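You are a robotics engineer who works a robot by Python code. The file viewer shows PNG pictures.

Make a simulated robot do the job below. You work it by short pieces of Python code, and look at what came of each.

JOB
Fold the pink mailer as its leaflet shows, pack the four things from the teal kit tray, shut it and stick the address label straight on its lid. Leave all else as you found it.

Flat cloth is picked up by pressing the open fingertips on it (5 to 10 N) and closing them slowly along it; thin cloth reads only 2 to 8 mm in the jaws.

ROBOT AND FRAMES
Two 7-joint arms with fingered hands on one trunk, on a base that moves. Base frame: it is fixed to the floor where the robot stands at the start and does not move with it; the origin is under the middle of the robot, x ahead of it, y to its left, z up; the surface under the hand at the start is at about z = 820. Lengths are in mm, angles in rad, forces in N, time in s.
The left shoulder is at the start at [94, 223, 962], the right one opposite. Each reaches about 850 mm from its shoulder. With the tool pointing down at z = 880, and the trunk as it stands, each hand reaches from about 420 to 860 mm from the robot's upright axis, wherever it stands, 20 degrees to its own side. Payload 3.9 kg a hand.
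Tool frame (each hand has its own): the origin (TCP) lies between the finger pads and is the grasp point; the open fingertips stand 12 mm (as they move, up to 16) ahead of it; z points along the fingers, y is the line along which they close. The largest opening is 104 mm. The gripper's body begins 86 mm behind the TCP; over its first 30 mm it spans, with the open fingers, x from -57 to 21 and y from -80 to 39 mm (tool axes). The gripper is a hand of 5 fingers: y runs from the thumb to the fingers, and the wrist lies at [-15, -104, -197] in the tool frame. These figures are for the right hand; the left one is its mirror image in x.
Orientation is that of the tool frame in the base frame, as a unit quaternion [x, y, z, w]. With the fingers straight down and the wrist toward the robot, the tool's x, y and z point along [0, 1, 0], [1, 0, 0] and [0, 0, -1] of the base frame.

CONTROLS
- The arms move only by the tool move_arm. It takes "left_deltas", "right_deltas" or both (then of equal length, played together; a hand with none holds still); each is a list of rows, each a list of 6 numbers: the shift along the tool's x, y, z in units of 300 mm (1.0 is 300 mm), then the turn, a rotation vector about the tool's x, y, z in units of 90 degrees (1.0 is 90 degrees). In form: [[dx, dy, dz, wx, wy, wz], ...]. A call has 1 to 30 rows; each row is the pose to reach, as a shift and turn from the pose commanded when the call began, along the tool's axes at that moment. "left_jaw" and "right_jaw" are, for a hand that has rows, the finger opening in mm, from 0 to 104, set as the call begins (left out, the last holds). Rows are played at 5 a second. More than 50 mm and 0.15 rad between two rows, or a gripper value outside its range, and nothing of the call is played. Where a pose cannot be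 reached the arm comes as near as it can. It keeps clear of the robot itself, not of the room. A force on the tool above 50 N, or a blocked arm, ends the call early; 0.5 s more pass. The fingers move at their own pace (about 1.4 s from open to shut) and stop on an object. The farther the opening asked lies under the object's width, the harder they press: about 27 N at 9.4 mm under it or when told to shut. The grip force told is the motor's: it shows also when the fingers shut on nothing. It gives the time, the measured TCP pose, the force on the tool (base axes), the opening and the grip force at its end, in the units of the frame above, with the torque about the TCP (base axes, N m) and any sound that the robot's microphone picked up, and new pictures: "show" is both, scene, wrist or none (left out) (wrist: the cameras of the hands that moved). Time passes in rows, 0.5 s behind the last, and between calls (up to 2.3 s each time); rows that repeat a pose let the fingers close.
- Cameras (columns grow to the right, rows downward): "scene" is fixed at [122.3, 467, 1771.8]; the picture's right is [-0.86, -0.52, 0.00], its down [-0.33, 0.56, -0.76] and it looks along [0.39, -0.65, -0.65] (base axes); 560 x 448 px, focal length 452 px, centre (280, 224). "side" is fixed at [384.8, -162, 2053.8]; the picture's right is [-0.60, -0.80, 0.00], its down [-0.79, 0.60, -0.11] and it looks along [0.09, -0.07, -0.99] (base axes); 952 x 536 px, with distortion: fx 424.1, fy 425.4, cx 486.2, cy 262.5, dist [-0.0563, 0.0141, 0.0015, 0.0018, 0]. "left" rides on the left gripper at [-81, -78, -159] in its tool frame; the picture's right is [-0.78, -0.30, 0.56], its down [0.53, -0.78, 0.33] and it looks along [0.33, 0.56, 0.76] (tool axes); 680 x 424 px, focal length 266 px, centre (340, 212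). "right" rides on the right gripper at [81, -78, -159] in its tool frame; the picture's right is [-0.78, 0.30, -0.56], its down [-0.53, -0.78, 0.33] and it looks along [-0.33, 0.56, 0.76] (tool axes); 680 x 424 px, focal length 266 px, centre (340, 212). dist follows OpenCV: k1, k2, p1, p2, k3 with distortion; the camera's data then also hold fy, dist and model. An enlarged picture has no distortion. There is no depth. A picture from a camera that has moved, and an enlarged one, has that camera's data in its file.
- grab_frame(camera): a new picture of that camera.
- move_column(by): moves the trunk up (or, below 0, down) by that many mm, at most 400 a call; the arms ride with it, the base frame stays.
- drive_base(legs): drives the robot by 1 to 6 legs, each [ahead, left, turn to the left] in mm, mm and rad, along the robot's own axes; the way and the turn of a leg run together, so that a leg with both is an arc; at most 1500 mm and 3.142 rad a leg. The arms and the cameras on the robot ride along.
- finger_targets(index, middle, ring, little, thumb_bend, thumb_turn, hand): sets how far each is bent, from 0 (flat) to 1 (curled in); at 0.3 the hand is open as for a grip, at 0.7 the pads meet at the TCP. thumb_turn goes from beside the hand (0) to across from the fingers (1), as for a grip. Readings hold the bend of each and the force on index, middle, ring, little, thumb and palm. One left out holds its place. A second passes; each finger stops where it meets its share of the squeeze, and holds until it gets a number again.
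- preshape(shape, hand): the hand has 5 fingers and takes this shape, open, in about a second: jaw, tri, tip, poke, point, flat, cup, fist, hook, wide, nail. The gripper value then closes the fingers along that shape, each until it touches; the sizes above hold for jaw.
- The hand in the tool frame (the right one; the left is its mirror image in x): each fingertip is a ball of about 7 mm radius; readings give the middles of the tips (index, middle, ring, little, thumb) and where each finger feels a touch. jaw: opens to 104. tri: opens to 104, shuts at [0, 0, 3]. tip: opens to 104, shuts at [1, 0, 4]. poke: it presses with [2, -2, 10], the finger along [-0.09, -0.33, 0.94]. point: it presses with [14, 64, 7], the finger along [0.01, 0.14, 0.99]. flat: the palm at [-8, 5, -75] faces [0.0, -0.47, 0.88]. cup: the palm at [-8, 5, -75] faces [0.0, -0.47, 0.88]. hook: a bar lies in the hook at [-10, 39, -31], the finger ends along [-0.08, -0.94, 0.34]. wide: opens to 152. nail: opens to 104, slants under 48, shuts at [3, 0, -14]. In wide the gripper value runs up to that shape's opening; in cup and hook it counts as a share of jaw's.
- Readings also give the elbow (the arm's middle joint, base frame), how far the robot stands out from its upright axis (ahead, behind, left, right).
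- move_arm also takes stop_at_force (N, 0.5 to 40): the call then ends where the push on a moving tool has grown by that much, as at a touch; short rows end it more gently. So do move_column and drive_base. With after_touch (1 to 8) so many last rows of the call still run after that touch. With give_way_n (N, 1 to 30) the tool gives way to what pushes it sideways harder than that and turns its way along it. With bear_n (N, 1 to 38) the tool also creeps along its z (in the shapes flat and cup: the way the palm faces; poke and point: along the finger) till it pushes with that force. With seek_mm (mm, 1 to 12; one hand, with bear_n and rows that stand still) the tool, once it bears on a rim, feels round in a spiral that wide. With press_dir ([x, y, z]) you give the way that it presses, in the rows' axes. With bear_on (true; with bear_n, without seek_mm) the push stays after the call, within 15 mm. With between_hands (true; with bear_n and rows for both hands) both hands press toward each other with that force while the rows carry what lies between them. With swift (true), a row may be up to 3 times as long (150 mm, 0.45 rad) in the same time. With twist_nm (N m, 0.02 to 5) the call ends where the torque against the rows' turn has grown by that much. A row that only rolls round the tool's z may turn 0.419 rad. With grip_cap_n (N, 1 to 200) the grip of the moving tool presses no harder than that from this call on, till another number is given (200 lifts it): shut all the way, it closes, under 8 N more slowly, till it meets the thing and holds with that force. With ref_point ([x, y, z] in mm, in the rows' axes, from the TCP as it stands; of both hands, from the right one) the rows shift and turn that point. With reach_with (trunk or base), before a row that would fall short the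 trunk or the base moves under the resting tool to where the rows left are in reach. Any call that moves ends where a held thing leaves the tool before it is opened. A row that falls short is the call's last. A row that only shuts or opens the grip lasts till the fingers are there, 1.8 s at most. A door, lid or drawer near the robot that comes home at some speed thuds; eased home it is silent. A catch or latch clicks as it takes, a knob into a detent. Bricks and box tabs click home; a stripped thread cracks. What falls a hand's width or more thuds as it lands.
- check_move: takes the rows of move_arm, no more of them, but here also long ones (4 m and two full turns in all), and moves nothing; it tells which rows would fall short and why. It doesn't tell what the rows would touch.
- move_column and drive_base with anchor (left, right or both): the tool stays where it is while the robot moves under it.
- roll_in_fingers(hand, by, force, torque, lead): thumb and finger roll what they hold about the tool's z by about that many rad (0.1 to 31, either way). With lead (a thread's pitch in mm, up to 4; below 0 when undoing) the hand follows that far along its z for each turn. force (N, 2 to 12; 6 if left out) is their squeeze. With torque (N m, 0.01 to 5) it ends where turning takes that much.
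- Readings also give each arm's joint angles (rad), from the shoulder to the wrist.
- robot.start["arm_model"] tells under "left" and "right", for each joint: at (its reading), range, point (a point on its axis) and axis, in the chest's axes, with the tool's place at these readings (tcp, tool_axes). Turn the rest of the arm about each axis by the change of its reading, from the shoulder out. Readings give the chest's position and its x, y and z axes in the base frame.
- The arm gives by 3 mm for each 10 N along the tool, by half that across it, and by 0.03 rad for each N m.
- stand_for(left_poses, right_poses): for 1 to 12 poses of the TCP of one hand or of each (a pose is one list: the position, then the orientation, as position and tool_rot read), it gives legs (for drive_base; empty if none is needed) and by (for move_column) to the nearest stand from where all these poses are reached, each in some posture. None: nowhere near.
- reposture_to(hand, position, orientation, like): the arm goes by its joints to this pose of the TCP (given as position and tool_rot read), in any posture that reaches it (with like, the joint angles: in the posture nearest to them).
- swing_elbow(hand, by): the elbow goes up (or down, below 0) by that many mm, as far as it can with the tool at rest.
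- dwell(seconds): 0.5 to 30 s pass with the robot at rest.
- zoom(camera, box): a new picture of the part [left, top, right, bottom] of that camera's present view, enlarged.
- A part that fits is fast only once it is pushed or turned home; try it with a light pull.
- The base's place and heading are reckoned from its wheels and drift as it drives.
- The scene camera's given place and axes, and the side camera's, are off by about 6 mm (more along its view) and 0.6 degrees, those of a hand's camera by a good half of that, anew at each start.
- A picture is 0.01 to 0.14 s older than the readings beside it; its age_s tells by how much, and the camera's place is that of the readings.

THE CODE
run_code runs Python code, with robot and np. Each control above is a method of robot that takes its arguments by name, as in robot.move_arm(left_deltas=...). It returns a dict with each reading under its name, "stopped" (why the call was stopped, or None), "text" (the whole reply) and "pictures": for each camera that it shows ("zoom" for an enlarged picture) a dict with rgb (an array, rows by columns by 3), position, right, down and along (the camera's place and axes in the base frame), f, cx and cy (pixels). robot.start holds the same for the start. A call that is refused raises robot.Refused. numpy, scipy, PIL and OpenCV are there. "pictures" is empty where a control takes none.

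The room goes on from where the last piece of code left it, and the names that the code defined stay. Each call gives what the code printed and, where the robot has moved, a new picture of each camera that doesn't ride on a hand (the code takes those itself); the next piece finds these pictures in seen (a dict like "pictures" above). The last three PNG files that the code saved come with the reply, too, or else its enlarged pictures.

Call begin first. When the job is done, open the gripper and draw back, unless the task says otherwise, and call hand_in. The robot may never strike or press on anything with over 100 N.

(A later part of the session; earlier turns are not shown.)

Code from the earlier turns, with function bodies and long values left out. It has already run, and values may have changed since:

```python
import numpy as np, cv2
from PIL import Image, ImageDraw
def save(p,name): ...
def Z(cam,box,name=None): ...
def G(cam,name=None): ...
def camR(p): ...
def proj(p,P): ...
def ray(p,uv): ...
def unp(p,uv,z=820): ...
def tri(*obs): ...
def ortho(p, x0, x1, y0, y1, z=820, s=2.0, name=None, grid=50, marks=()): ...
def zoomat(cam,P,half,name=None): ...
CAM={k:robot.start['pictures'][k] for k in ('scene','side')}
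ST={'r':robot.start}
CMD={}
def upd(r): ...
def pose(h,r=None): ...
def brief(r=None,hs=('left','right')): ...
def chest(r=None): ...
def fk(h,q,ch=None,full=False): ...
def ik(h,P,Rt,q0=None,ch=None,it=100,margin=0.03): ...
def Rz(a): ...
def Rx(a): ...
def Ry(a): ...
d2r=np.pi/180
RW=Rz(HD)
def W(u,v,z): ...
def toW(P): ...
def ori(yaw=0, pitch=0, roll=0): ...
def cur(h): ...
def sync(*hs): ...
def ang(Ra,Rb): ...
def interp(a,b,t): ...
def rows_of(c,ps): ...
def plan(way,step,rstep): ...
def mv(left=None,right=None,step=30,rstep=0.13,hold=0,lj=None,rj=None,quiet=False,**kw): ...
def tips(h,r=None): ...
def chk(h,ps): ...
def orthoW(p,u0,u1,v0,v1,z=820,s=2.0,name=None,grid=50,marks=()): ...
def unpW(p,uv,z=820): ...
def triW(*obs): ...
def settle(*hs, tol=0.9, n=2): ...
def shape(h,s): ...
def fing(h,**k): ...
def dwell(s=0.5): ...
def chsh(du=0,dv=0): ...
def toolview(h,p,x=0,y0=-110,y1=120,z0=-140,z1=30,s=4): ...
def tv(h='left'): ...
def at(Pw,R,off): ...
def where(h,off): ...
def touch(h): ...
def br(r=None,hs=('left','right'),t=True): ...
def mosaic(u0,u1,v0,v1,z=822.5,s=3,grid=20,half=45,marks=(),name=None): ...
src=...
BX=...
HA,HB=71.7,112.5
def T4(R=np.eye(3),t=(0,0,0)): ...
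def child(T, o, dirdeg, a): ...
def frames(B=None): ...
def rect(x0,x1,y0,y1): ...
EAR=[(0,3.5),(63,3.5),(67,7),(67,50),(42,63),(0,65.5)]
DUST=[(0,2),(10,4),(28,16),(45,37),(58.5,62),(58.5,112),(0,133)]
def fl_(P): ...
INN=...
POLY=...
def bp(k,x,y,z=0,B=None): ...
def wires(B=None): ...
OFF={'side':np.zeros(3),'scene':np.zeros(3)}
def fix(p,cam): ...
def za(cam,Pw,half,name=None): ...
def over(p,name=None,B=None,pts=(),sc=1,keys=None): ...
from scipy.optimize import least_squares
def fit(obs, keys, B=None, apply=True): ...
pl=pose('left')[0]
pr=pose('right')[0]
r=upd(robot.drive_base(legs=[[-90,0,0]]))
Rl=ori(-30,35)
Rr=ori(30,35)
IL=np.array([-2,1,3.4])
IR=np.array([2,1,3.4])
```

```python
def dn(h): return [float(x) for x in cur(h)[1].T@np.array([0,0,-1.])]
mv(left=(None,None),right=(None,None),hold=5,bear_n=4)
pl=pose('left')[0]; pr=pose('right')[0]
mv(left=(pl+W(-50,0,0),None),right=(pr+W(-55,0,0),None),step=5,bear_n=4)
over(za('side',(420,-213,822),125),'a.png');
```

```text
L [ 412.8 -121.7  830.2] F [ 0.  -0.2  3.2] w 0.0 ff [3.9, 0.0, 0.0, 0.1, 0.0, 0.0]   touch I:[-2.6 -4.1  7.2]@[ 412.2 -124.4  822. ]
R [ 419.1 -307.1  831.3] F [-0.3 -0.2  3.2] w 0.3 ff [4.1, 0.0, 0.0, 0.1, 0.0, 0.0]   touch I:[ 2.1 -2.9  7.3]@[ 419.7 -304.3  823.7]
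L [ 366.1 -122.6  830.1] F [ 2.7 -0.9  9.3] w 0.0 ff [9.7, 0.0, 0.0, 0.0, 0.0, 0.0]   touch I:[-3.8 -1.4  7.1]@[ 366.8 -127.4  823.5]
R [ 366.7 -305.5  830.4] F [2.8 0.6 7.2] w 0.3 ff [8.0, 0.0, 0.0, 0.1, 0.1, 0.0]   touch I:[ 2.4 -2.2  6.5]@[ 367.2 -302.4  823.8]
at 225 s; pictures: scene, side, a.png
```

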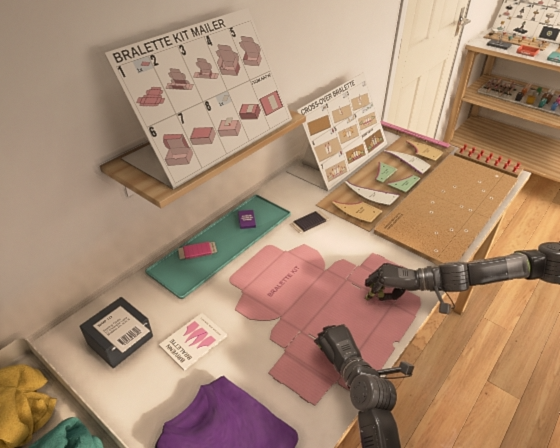

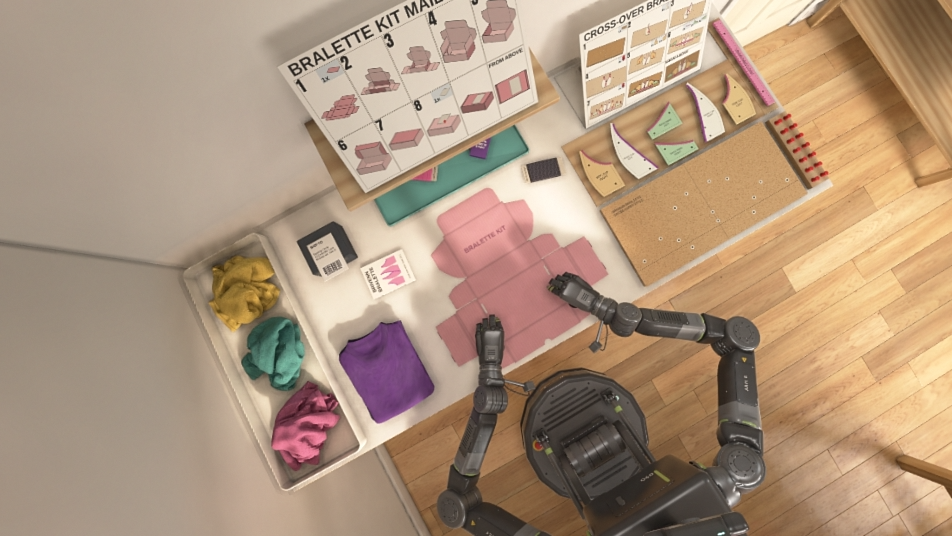

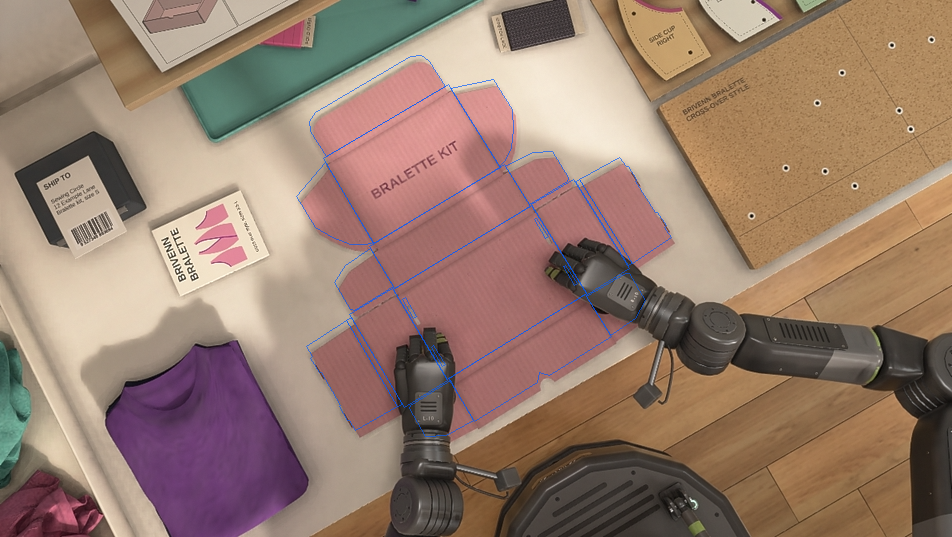

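```python
sync()
mv(left=(pose('left')[0]+[0,0,35],None),right=(pose('right')[0]+[0,0,35],None),step=15)
Rl=ori(-5,10); Rr=ori(5,10)
mv(left=[at((455,10,865),Rl,IL),at((455,10,842),Rl,IL)],right=[at((465,-437,865),Rr,IR),at((465,-437,842),Rr,IR)])
settle('left','right',n=1)
a=G('left'); b=G('right')
i1=orthoW(a,330,520,-120,60,z=822.5,s=3,grid=20,marks=[tips('left')[0]])
i2=orthoW(b,330,520,-490,-310,z=822.5,s=3,grid=20,marks=[tips('right')[0]])
save(np.hstack([i1,i2]),'a.png')
```

```text
L [ 365.3 -122.   858.5] F [-0.2  0.3  0.6] w 0.0 ff [0.0, 0.1, 0.0, 0.0, 0.1, 0.0] err [-0.8  0.6 -6.6] 
R [ 367.9 -305.9  860.1] F [-0.8  0.6  0. ] w 0.3 ff [0.1, 0.0, 0.0, 0.0, 0.1, 0.0] err [ 1.3 -0.3 -5.3] 
L [453.4  14.1 837.2] F [ 0.6  0.4 -1. ] w 0.0 ff [0.1, 0.0, 0.0, 0.1, 0.1, 0.0] err [-0.2  1.9 -8. ] 
R [ 461.  -440.6  837.4] F [-0.2  1.  -0.3] w 0.3 ff [0.0, 0.1, 0.1, 0.0, 0.0, 0.0] err [-2.6 -1.4 -7.8] 
L [452.8  11.3 844.8] F [ 0.2 -0.1 -0.3] w 0.0 ff [0.1, 0.0, 0.0, 0.0, 0.0, 0.1] err [-0.8 -0.8 -0.4] 
R [ 464.  -439.4  844. ] F [ 0.3 -0.2 -0.2] w 0.3 ff [0.1, 0.0, 0.1, 0.0, 0.1, 0.0] err [ 0.4 -0.2 -1.2]
at 230 s; pictures: scene, side, a.png
```

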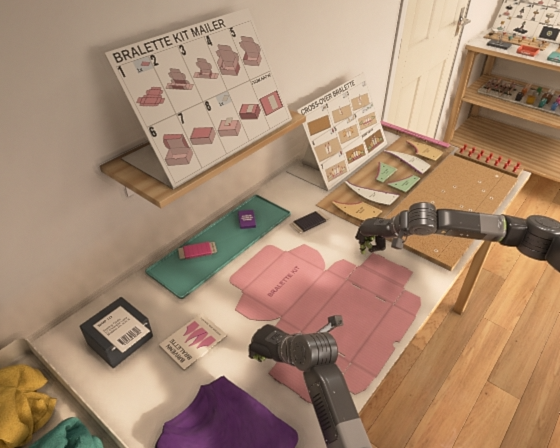

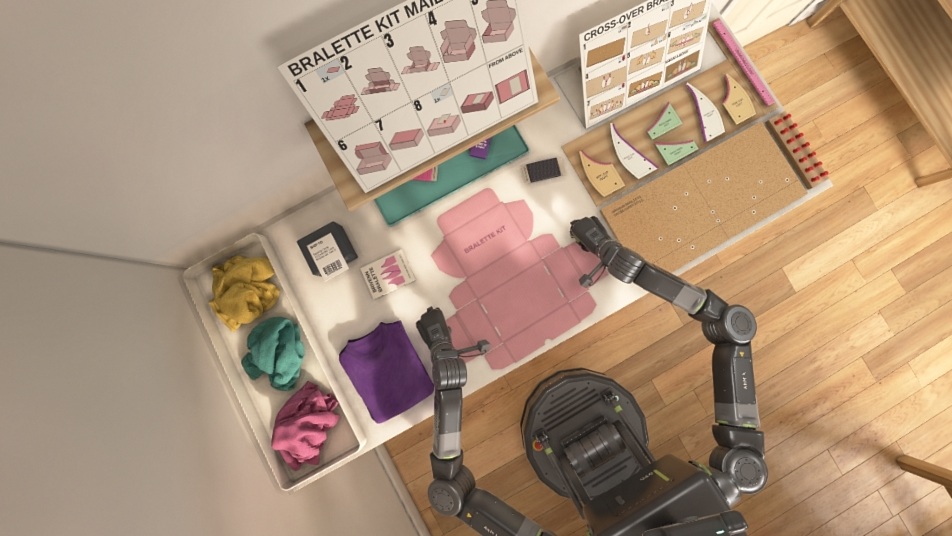

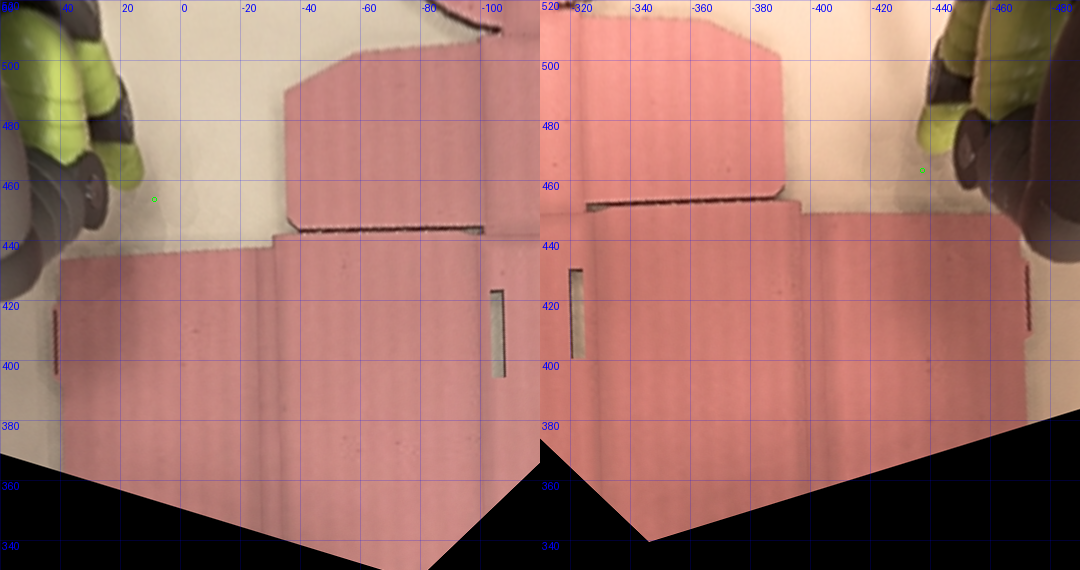

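```python
mv(left=at((449,10,820),Rl,IL),step=2,stop_at_force=1.5)
mv(right=at((462,-437,820),Rr,IR),step=2,stop_at_force=1.5)
mv(left=(None,None),right=(None,None),hold=3,bear_n=2)
zl=tips('left')[0][2]; zr=tips('right')[0][2]
mv(left=at((400,10,zl),Rl,IL),right=at((400,-437,zr),Rr,IR),step=5,bear_n=2)
BX.update(u=328,yaw=0)
over(za('side',(400,-213,822),125),'a.png');
```

```text
L [447.9  12.1 829.6] F [ 0.1 -0.6  0.8] w 0.0 ff [1.3, 0.0, 0.1, 0.0, 0.0, 0.0]   touch I:[-5.1  3.  10.1]@[452.1   6.6 820.2]
  STOP: stopped in row 11 (left hand): the force on the tool changed by as much as was asked; the commanded pose now l
R [ 462.6 -438.5  830.3] F [-0.2 -0.3  1.9] w 0.3 ff [2.0, 0.0, 0.1, 0.0, 0.0, 0.0]   touch I:[ 4.1  2.6 11.2]@[ 466.8 -434.   819.7]
  STOP: stopped in row 11 (right hand): the force on the tool changed by as much as was asked; the commanded pose now 
L [448.3  12.8 829.3] F [-0.  -0.   1.5] w 0.0 ff [2.6, 0.2, 0.0, 0.1, 0.0, 0.0]   touch I:[-4.8  2.5  9.9]@[452.    7.6 820. ]
R [ 462.7 -438.7  830.1] F [0.1 0.2 1.6] w 0.3 ff [1.0, 0.1, 0.1, 0.1, 0.0, 0.0]   touch I:[ 5.2  3.9 10.7]@[ 467.9 -433.   820.3]
L [398.4  12.  830.9] F [ 1.3 -0.6  2.5] w 0.0 ff [2.8, 0.0, 0.0, 0.0, 0.0, 0.1]   touch I:[-4.1  3.7 10.8]@[403.6   7.5 820.9]
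R [ 398.5 -440.4  830.8] F [ 1.3 -0.8  3.2] w 0.3 ff [3.2, 0.1, 0.0, 0.0, 0.0, 0.0]   touch I:[ 4.2  6.5 11.9]@[ 406.6 -435.5  820.3]
at 240 s; pictures: scene, side, a.png
```

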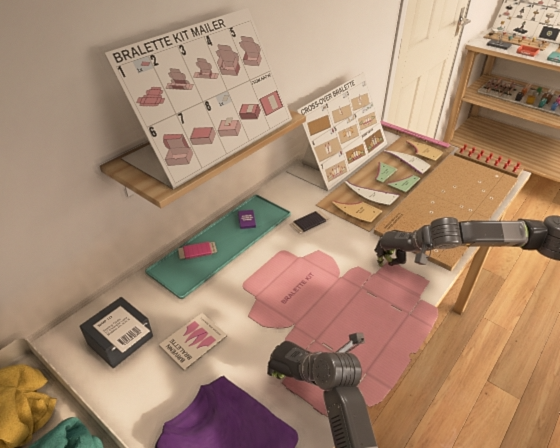

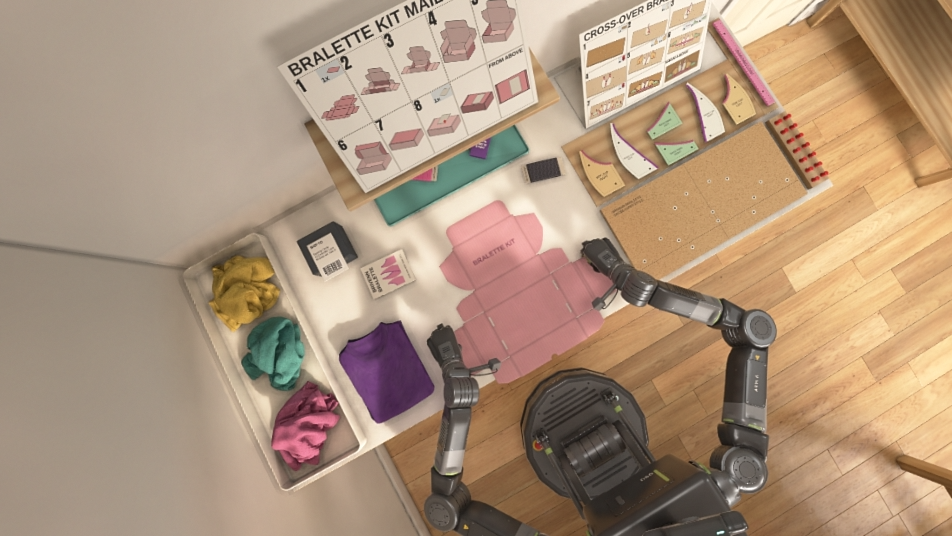

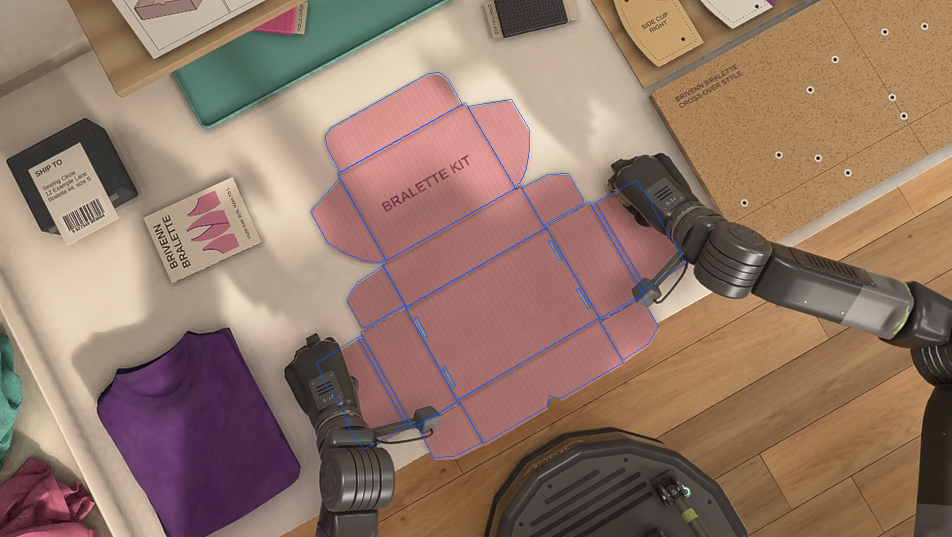

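```python
mv(left=at((332,10,zl),Rl,IL),right=at((331,-437,zr),Rr,IR),step=5,bear_n=2)
sync()
mv(left=[(pose('left')[0]+W(8,0,10),None),(pose('left')[0]+W(8,0,70),None)],right=[(pose('right')[0]+W(8,0,10),None),(pose('right')[0]+W(8,0,70),None)],step=15)
settle('left','right',n=1)
BX.update(u=260,yaw=0)
over(za('side',(330,-213,822),125),'a.png')
a=G('left'); b=G('right')
save(np.vstack([over(a,sc=1.4),over(b,sc=1.4)]),'b.png')
```

```text
L [331.6  10.6 829.5] F [0.1 0.5 1.1] w 0.0 ff [0.8, 0.0, 0.0, 0.0, 0.0, 0.0]   touch I:[-2.7 -7.2  6.3]@[325.3   8.5 822. ]
R [ 328.7 -439.6  830.1] F [0.8 0.3 1.3] w 0.3 ff [0.9, 0.1, 0.1, 0.1, 0.0, 0.1]   touch I:[ 4.7  0.1 10.6]@[ 330.2 -434.9  819.6]
L [341.2  10.3 901.2] F [ 1.  -0.5 -0.6] w 0.0 ff [0.0, 0.0, 0.1, 0.0, 0.0, 0.1] err [ 1.6 -0.3  1.7] 
R [ 337.4 -441.4  902.5] F [ 0.3 -0.2 -0.5] w 0.3 ff [0.1, 0.1, 0.1, 0.0, 0.1, 0.1] err [ 0.7 -1.8  2.4] 
L [339.5  12.7 899. ] F [ 0.2 -0.4  0.6] w 0.0 ff [0.1, 0.0, 0.0, 0.1, 0.1, 0.0] err [-0.1  2.  -0.5] 
R [ 337.7 -436.9  899.6] F [-0.4  0.5 -0.4] w 0.3 ff [0.0, 0.1, 0.0, 0.1, 0.0, 0.0] err [ 0.9  2.7 -0.5]
at 246 s; pictures: scene, side, a.png, b.png
```

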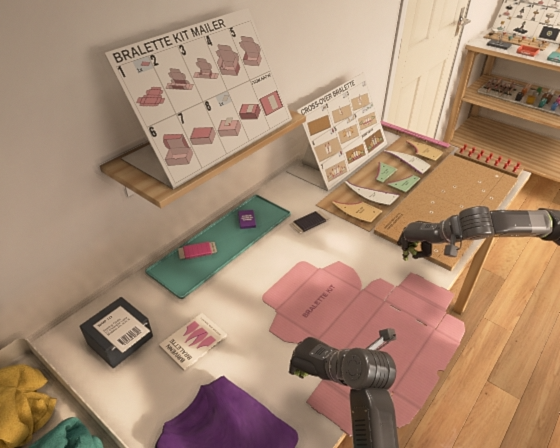

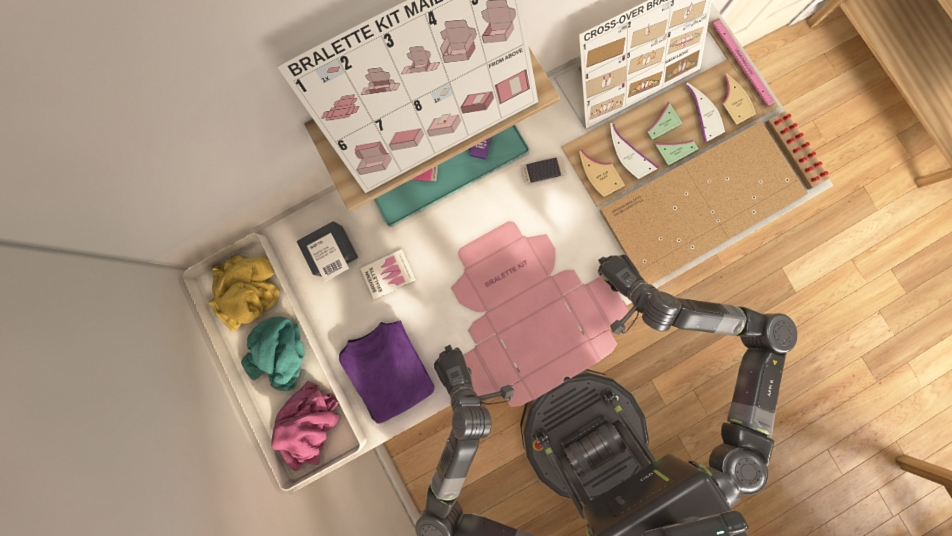

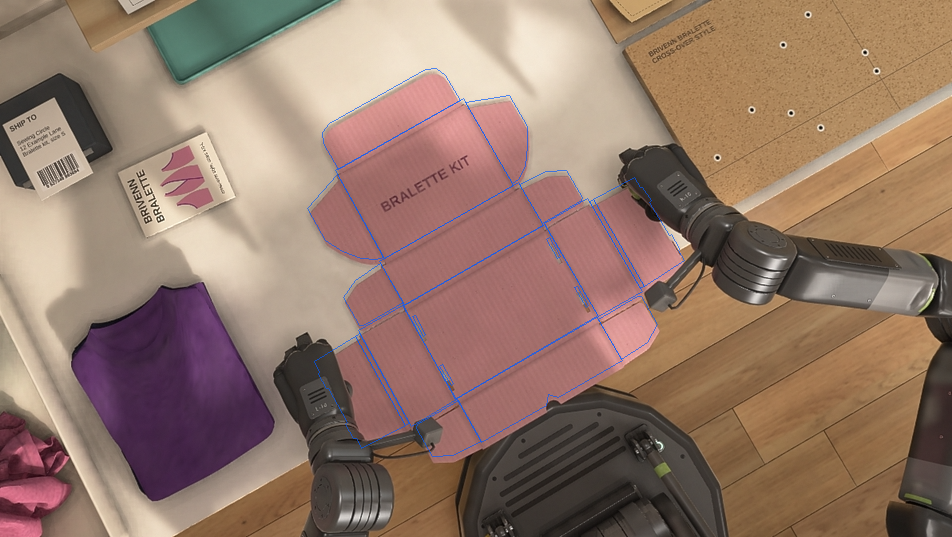

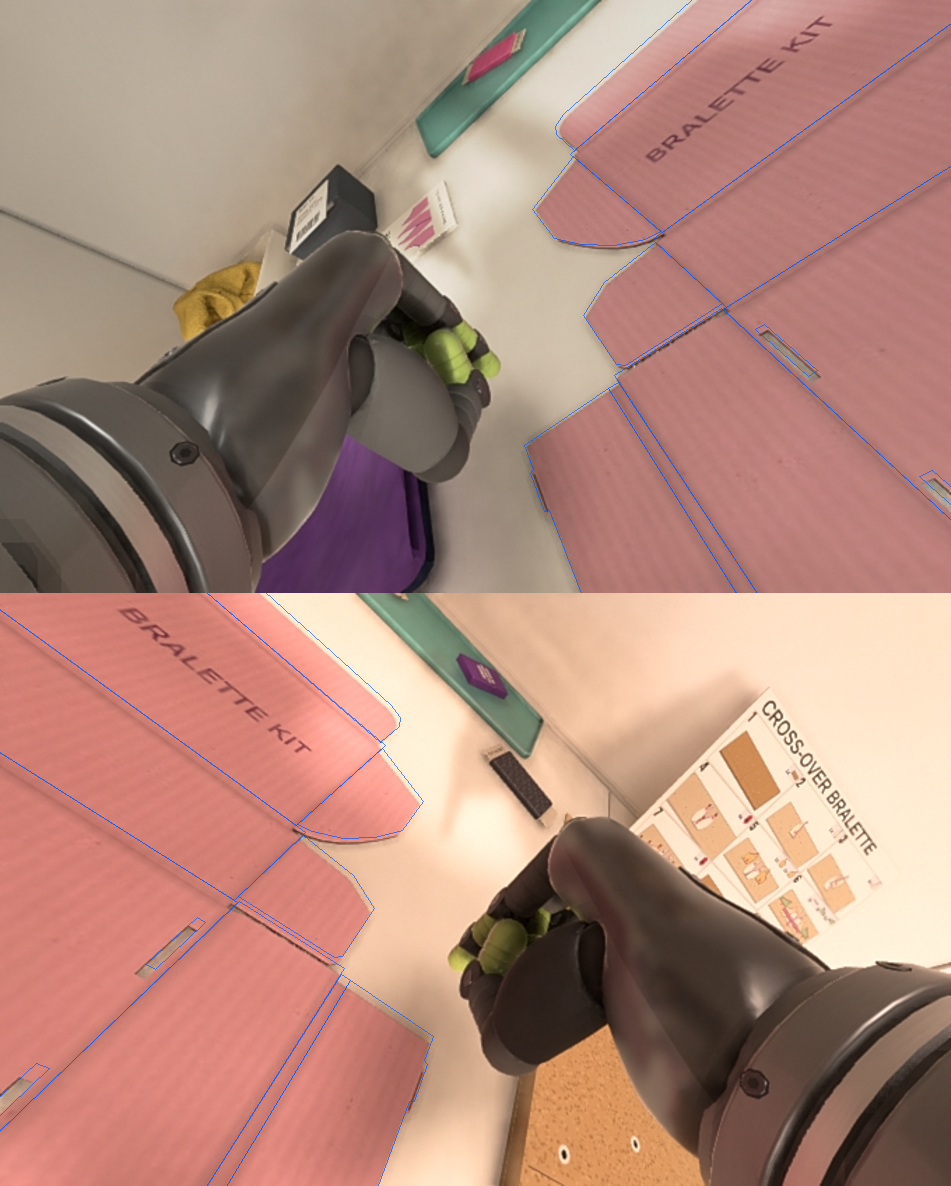

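```python
src=r'''
OFF['side']=np.array([2.,0,0])
def hook(h):
    shape(h,'nail'); mv(quiet=True,hold=4,**{h:(None,None),h[0]+'j':48})
    fing(h,index=0,middle=0,ring=0,little=0); dwell(2); return np.array(ST['r'][h+'_fingertips'][4])
def tipoff(h,i=0): return np.array(ST['r'][h+'_fingertips'][i])
def press(h,Pw,R,F=8,off=None,zap=14):
    off=tipoff(h) if off is None else off
    mv(quiet=True,**{h:at((Pw[0],Pw[1],Pw[2]+7+zap),R,off)})
    st(h)
    mv(quiet=True,step=2,stop_at_force=2,**{h:at((Pw[0],Pw[1],Pw[2]-3),R,off)})
    mv(hold=6,bear_n=F,bear_on=True,**{h:(None,None)})
def st(*hs):
    upd(robot.dwell(seconds=0.5)); w={}
    for h in hs:
        if h not in CMD: continue
        tg=CMD[h]; m=pose(h)
        if np.linalg.norm(m[0]-tg[0])>1.5 or ang(m[1],tg[1])>0.015: w[h]=tg; CMD[h]=m
    if w: mv(quiet=True,hold=1,**w)
def lift(h,dz=40,du=0,dv=0):
    sync(h); mv(quiet=True,step=15,**{h:(pose(h)[0]+W(du,dv,dz),None)}); st(h)
'''
open('h7.py','w').write(src); exec(src)
BX.update(u=257.5,v=-213.5,yaw=-0.4)
TH=hook('right'); print(TH,ST['r']['right_fingertips'])
Rl=ori(-45,0)
mv(left=at((290,-125,880),Rl,IL))
press('left',(290,-125,822.5),Rl,F=10)
Rr=ori(10,20)
chk('right',[at((100,-290,900),Rr,TH),at((100,-290,806),Rr,TH),at((127,-290,806),Rr,TH)])
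```

```text
[  0.2 -32.4 -14.4] [[12.7, 95.9, -23.7], [-9.9, 75.5, -7.0], [-30.4, 65.0, -12.0], [-46.5, 53.3, -26.9], [0.2, -32.4, -14.4]]
L [ 288.2 -123.   884.1] F [-0.1 -0.4  0.4] w 0.0 ff [0.0, 0.0, 0.0, 0.0, 0.0, 0.1] err [-2.5 -0.1  0.7] 
L [ 291.2 -123.1  834.9] F [-0.5  1.   1.5] w 0.0 ff [1.4, 0.1, 0.0, 0.0, 0.0, 0.1]   touch I:[-5.7  2.8 10.4]@[ 289.1 -129.2  824.5]
  STOP: stopped in row 9 (left hand): the force on the tool changed by as much as was asked; the commanded pose now li
L [ 292.6 -123.7  832.7] F [ 1.6 -1.4  7.6] w 0.0 ff [6.8, 0.1, 0.1, 0.0, 0.0, 0.1]   touch I:[-6.4 -3.3  8.4]@[ 285.7 -126.   824.3]
right hand would fall short: row 1, 2 (row 1: joint 4 at its end (1 is at the shoulder); short by 51.0 mm and 0.035 rad; another posture of the arm reaches the last pose; with reach_with the robot looks for a place from which the rows are in reach)
right fingertips at the last pose, as now bent (base frame): [[204.0, -285.0, 859.0], [217.0, -307.0, 857.0], [209.0, -330.0, 859.0], [185.0, -351.0, 863.0], [89.0, -301.0, 804.0]]
at 261 s; pictures: scene, side
```

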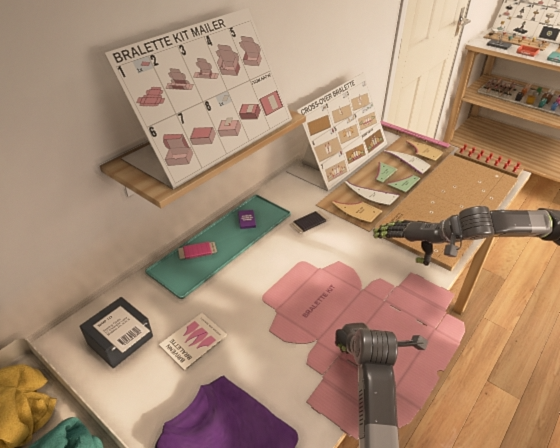

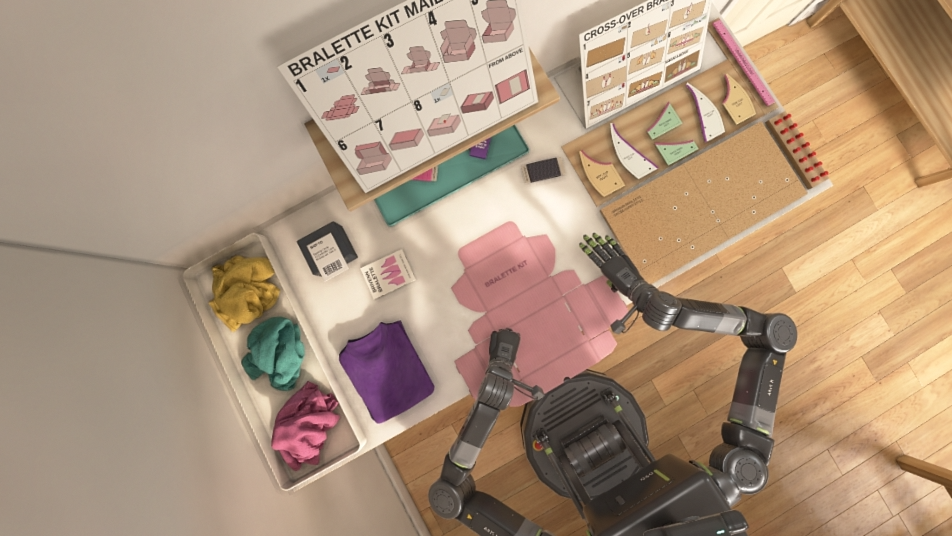

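```python
lift('left',50)
r=upd(robot.drive_base(legs=[[-80,0,0]])); sync(); print(r['robot x, y, heading'],toW(r['chest position']))
mv(left=at((290,-125,880),Rl,IL))
press('left',(290,-125,822.5),Rl,F=10)
chk('right',[at((100,-290,900),Rr,TH),at((100,-290,806),Rr,TH),at((127,-290,806),Rr,TH)])
mv(right=[at((100,-300,900),Rr,TH),at((100,-290,850),Rr,TH)]); st('right')
b=G('right'); over(b,'a.png',sc=1.4); print(tips('right'))
```

```text
[-364.3, -165.3, -0.132] [-319.3 -214.4 1055.8]
!! off target left 25.3 0.011
L [ 265.4 -123.   882.6] F [0.  0.5 0.6] w 0.0 ff [0.0, 0.1, 0.0, 0.1, 0.0, 0.1]  
  >> left hand out of reach, approached as far as the arm can: row 3 (row 3: joint 7 at its end (1 is at the shoulder); short by 27.0 mm and 0.0 rad)
!! off target left 43.2 0.012
L [ 264.9 -123.8  880.7] F [-0.3 -0.1  0.1] w 0.0 ff [0.0, 0.0, 0.0, 0.0, 0.1, 0.0]  
  >> left hand out of reach, approached as far as the arm can: row 1 (row 1: joint 7 at its end (1 is at the shoulder); short by 20.0 mm and 0.0 rad)
!! off target left 43.0 0.011
L [ 271.7 -120.8  865.3] F [ 0.2 -0.8 -0.7] w 0.0 ff [0.0, 0.0, 0.0, 0.1, 0.0, 0.0]  
  >> left hand out of reach, approached as far as the arm can: row 9 (row 9: joint 7 at its end (1 is at the shoulder); short by 4.0 mm and 0.0 rad)
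L [ 265.8 -112.9  837.5] F [0.2 0.  0.2] w 0.0 ff [0.1, 0.1, 0.1, 0.0, 0.0, 0.0]  
every row is in reach
right fingertips at the last pose, as now bent (base frame): [[205.0, -288.0, 861.0], [217.0, -311.0, 858.0], [209.0, -333.0, 860.0], [185.0, -354.0, 865.0], [89.0, -305.0, 806.0]]
R [ 135.3 -285.2  848. ] F [0.9 0.  0.6] w 114.4 ff [0.0, 0.1, 0.0, 0.0, 0.0, 0.0] err [ 0.4 -1.1  0.5] 
[[ 216.  -257.3  903.3]
 [ 231.1 -278.4  901.3]
 [ 225.7 -301.5  903.7]
 [ 203.9 -325.6  907.8]
 [ 102.5 -289.5  849.1]]
at 275 s; pictures: scene, side, a.png
```

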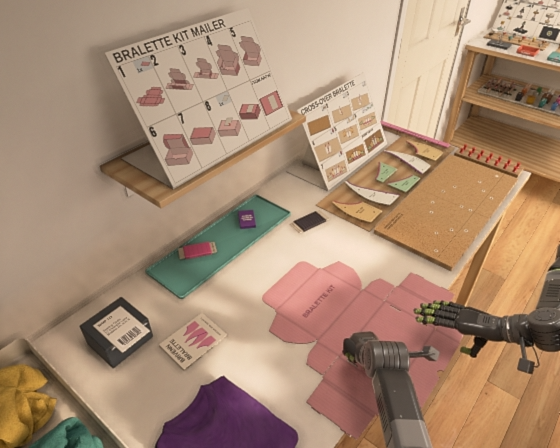

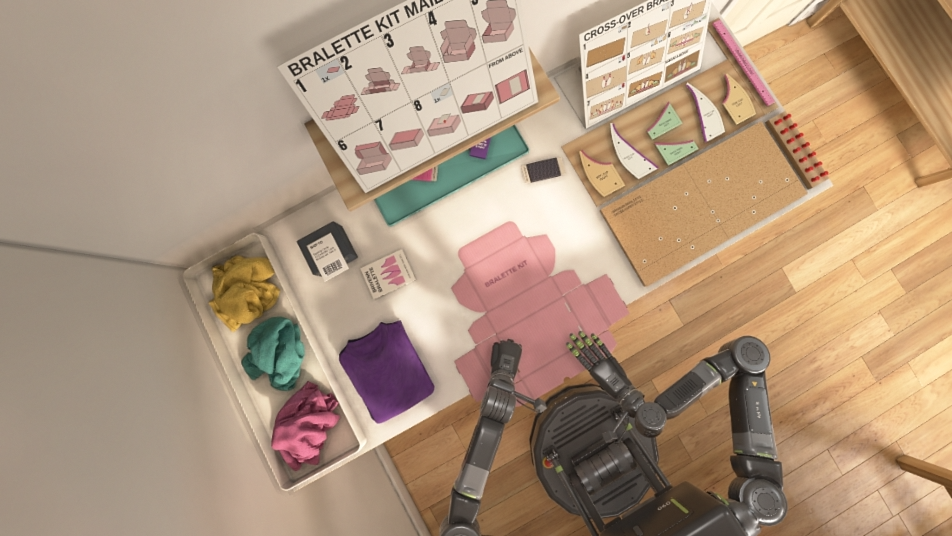

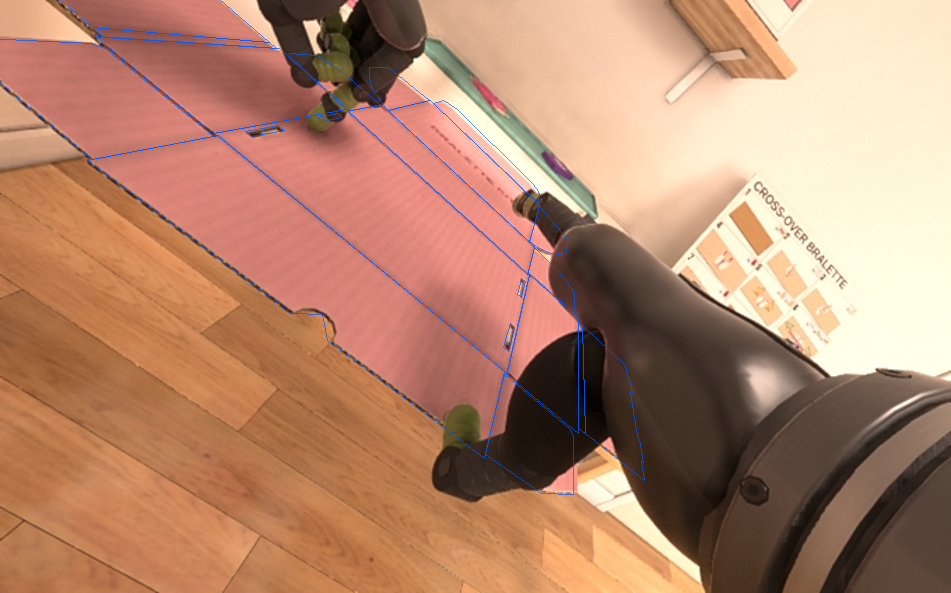

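```python
src=r'''
_mv0=_mv0 if '_mv0' in globals() else mv
def mv(left=None,right=None,soft=False,**k):
    r=_mv0(left=left,right=right,**k)
    if not soft:
        if 'out of reach' in r['text']: 
            if k.get('quiet'): br()
            raise RuntimeError('short of reach')
        if r.get('stopped') and 'as much as was asked' not in r['stopped']: raise RuntimeError(r['stopped'])
    return r
'''
open('h8.py','w').write(src); exec(src)
lift('left',30)
Rl=ori(-25,0)
mv(left=at((303,-125,870),Rl,IL))
press('left',(303,-125,822.5),Rl,F=10)
mv(right=[at((100,-290,806),Rr,TH)],step=15); st('right')
mv(right=[at((126,-290,806),Rr,TH)],step=8)
print(tips('right'),ST['r']['left_joint angles'])
b=G('right'); over(b,'a.png',sc=1.4);
```

```text
L [ 302.4 -122.8  872.2] F [ 0.  -0.9  0.8] w 0.0 ff [0.0, 0.0, 0.1, 0.0, 0.1, 0.0] err [-0.5 -0.1 -1.2] 
L [ 304.3 -124.6  833.9] F [ 1.1 -0.1  1.3] w 0.0 ff [1.3, 0.1, 0.0, 0.1, 0.0, 0.0]   touch I:[-5.2  3.5 11.6]@[ 305.3 -130.7  822.2]
  STOP: stopped in row 9 (left hand): the force on the tool changed by as much as was asked; the commanded pose now li
L [ 304.  -124.6  833.8] F [ 1.6 -0.3  8.3] w 0.0 ff [9.2, 0.0, 0.0, 0.1, 0.1, 0.1]   touch I:[-4.7  3.4 10.9]@[ 305.2 -130.2  822.9]
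R [ 136.3 -284.7  803. ] F [ 0.5 -0.2  0.2] w 114.4 ff [0.0, 0.0, 0.1, 0.0, 0.0, 0.0] err [ 1.4 -0.7 -0.5] 
R [ 164.7 -283.4  803.6] F [0.2 0.1 0.2] w 114.4 ff [0.0, 0.0, 0.1, 0.1, 0.1, 0.0] err [3.9 0.6 0.1] 
[[ 243.2 -256.8  860.2]
 [ 258.4 -277.9  858.2]
 [ 253.  -300.9  860.7]
 [ 231.3 -325.1  864.7]
 [ 129.9 -289.3  806. ]] [1.847, 0.525, -1.803, 1.447, -1.829, 0.848, -2.503]
at 288 s; pictures: scene, side, a.png
```

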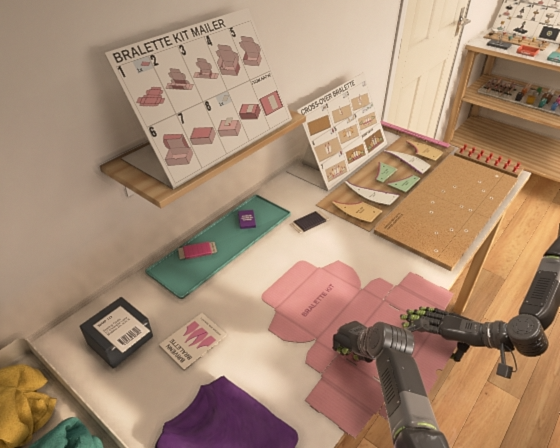

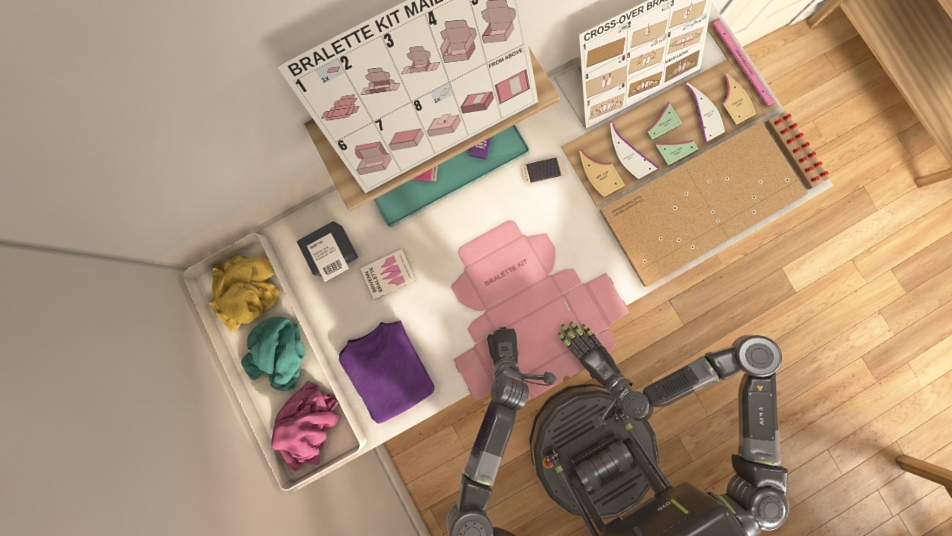

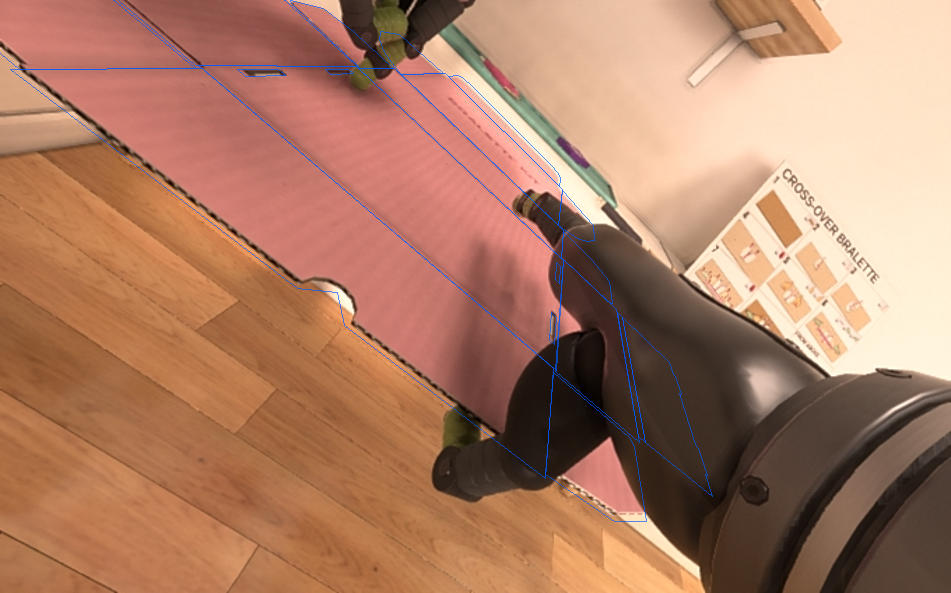

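```python
st('right')
uc=188.; zc=821.5
def fpos(th,r=58,d=9): 
    t=th*d2r; return (uc-r*np.cos(t)-d*np.sin(t),-290,zc+r*np.sin(t)-d*np.cos(t))
for th in (0,10,20,35,50,65,80,90):
    mv(right=at(fpos(th),Rr,TH),step=4,hold=3,quiet=True); r=ST['r']
    print(th,tips('right')[4],'F',toW(r['right_mean force']),r['right_finger forces'],'L',toW(r['left_mean force']), r.get('right_touch'))
BX['f']=90
b=G('right'); over(b,'a.png',sc=1.4);
```

```text
0 [ 128.9 -290.2  810.7] F [ 0.  -0.2 -0.1] [0.0, 0.0, 0.1, 0.0, 0.0, 0.1] L [-3.4  1.2 13.2] None
10 [ 128.9 -290.7  820.6] F [ 0.3 -0.1 -1.9] [0.0, 0.1, 0.1, 0.0, 1.7, 0.0] L [ 0.6  0.1 10.4] [None, None, None, None, [0.7, -28.6, -19.2]]
20 [ 128.5 -290.7  831.4] F [-0.5 -0.1 -1.9] [0.0, 0.0, 0.1, 0.0, 1.9, 0.1] L [ 1.3 -0.   8.5] [None, None, None, None, [0.9, -29.9, -19.4]]
35 [ 135.1 -293.4  844.3] F [-0.5 -1.4 -2.3] [0.0, 0.1, 0.0, 0.1, 2.8, 0.1] L [-4.1  1.9 13.5] [None, None, None, None, [0.4, -30.4, -18.4]]
50 [ 142.9 -290.9  857.2] F [-0.4 -1.7 -2.6] [0.0, 0.1, 0.0, 0.1, 3.0, 0.0] L [-4.4  2.9 14.6] [None, None, None, None, [1.6, -29.7, -19.1]]
65 [ 152.9 -291.2  866.7] F [-1.4 -1.9 -2.8] [0.0, 0.0, 0.0, 0.1, 3.1, 0.0] L [-2.2  1.8 12.9] [None, None, None, None, [1.3, -30.4, -18.7]]
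80 [ 168.6 -291.4  873.5] F [-2.2 -1.5 -2.2] [0.0, 0.1, 0.1, 0.0, 3.2, 0.0] L [3.2 0.6 9. ] [None, None, None, None, [0.5, -30.5, -18.7]]
90 [ 177.5 -290.9  876.6] F [-2.6 -2.9 -1.4] [0.0, 0.0, 0.0, 0.1, 3.5, 0.0] L [0.5 1.7 8.6] [None, None, None, None, [0.1, -30.7, -18.7]]
at 304 s; pictures: scene, side, a.png
```

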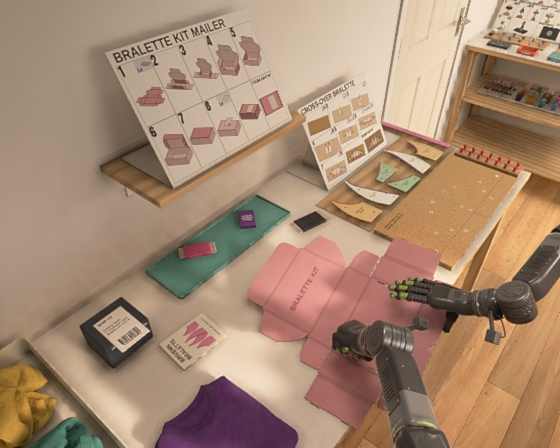

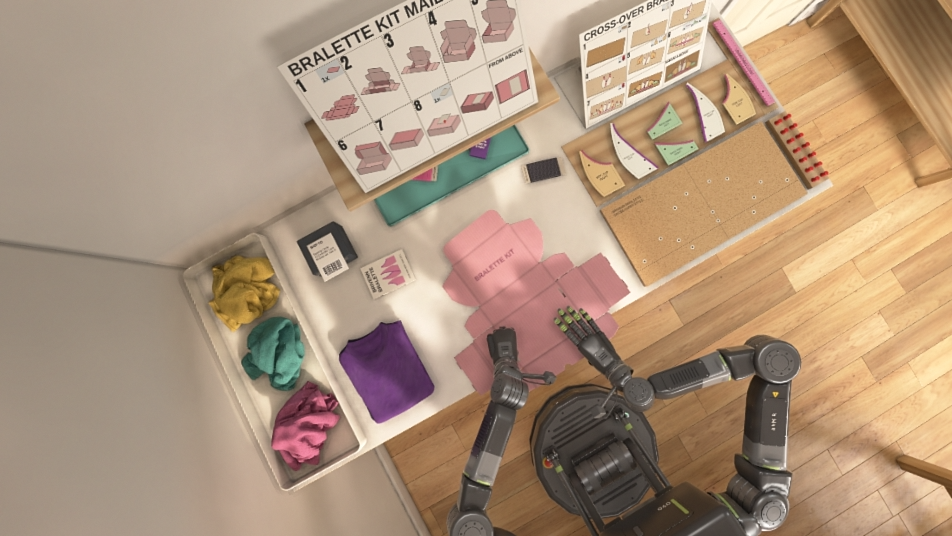

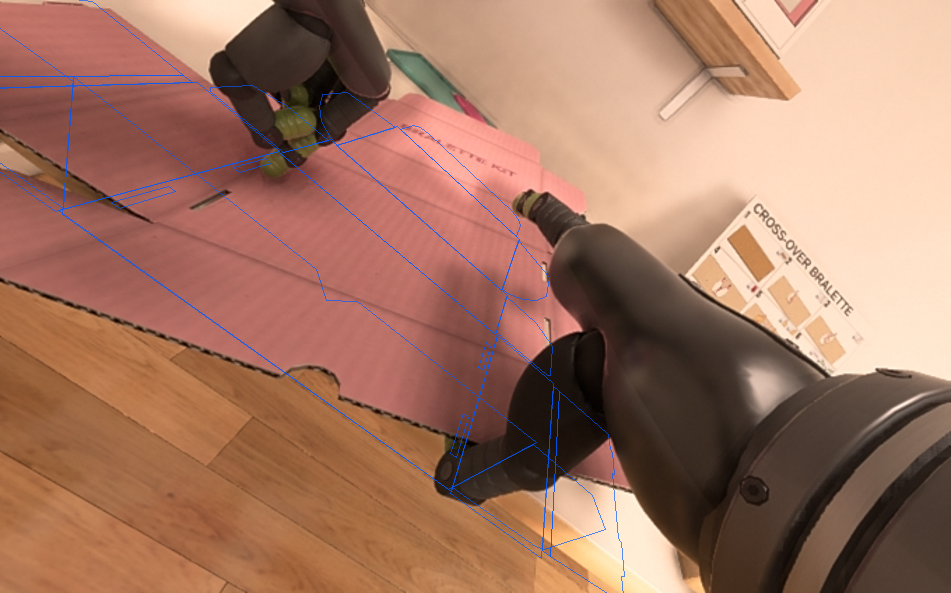

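```python
za('scene',(300,-230,840),95,'a.png')
for th in (70,50,30,15,0,-8):
    P=np.array(fpos(th)); P[0]=max(P[0],165)
    mv(right=at(P,Rr,TH),step=5,hold=3,quiet=True); r=ST['r']
    print(th,tips('right')[4],'F',toW(r['right_mean force']),r['right_finger forces'],'L',toW(r['left_mean force']), r.get('right_touch'))
    if r['right_finger forces'][4]<0.25: break
b=G('right','b.png'); za('side',(330,-213,822),125,'c.png');
```

```text
70 [ 164.8 -291.1  869.5] F [ 0.9 -0.2 -2.3] [0.1, 0.1, 0.1, 0.0, 2.2, 0.1] L [-4.4  2.2 13.3] [None, None, None, None, [2.4, -29.7, -19.1]]
50 [ 165.7 -292.3  858.4] F [-0.7 -1.  -1.7] [0.0, 0.1, 0.0, 0.1, 1.9, 0.0] L [ 1.6  0.1 10.7] [None, None, None, None, [1.1, -29.0, -19.5]]
30 [ 163.6 -291.6  839.8] F [-0.2 -0.5 -1.3] [0.0, 0.0, 0.0, 0.0, 1.6, 0.1] L [-0.1  0.8  8.1] [None, None, None, None, [1.6, -28.8, -20.3]]
15 [ 163.7 -292.5  826.5] F [ 0.5 -0.4 -1.1] [0.1, 0.0, 0.1, 0.0, 1.4, 0.1] L [-4.3  1.7 12.2] [None, None, None, None, [-0.4, -29.3, -19.4]]
0 [ 162.5 -290.6  810.2] F [ 0.1 -0.1 -0. ] [0.0, 0.0, 0.1, 0.0, 0.1, 0.0] L [-5.8  1.9 13.9] None
at 313 s; pictures: scene, side, a.png, b.png, c.png
```

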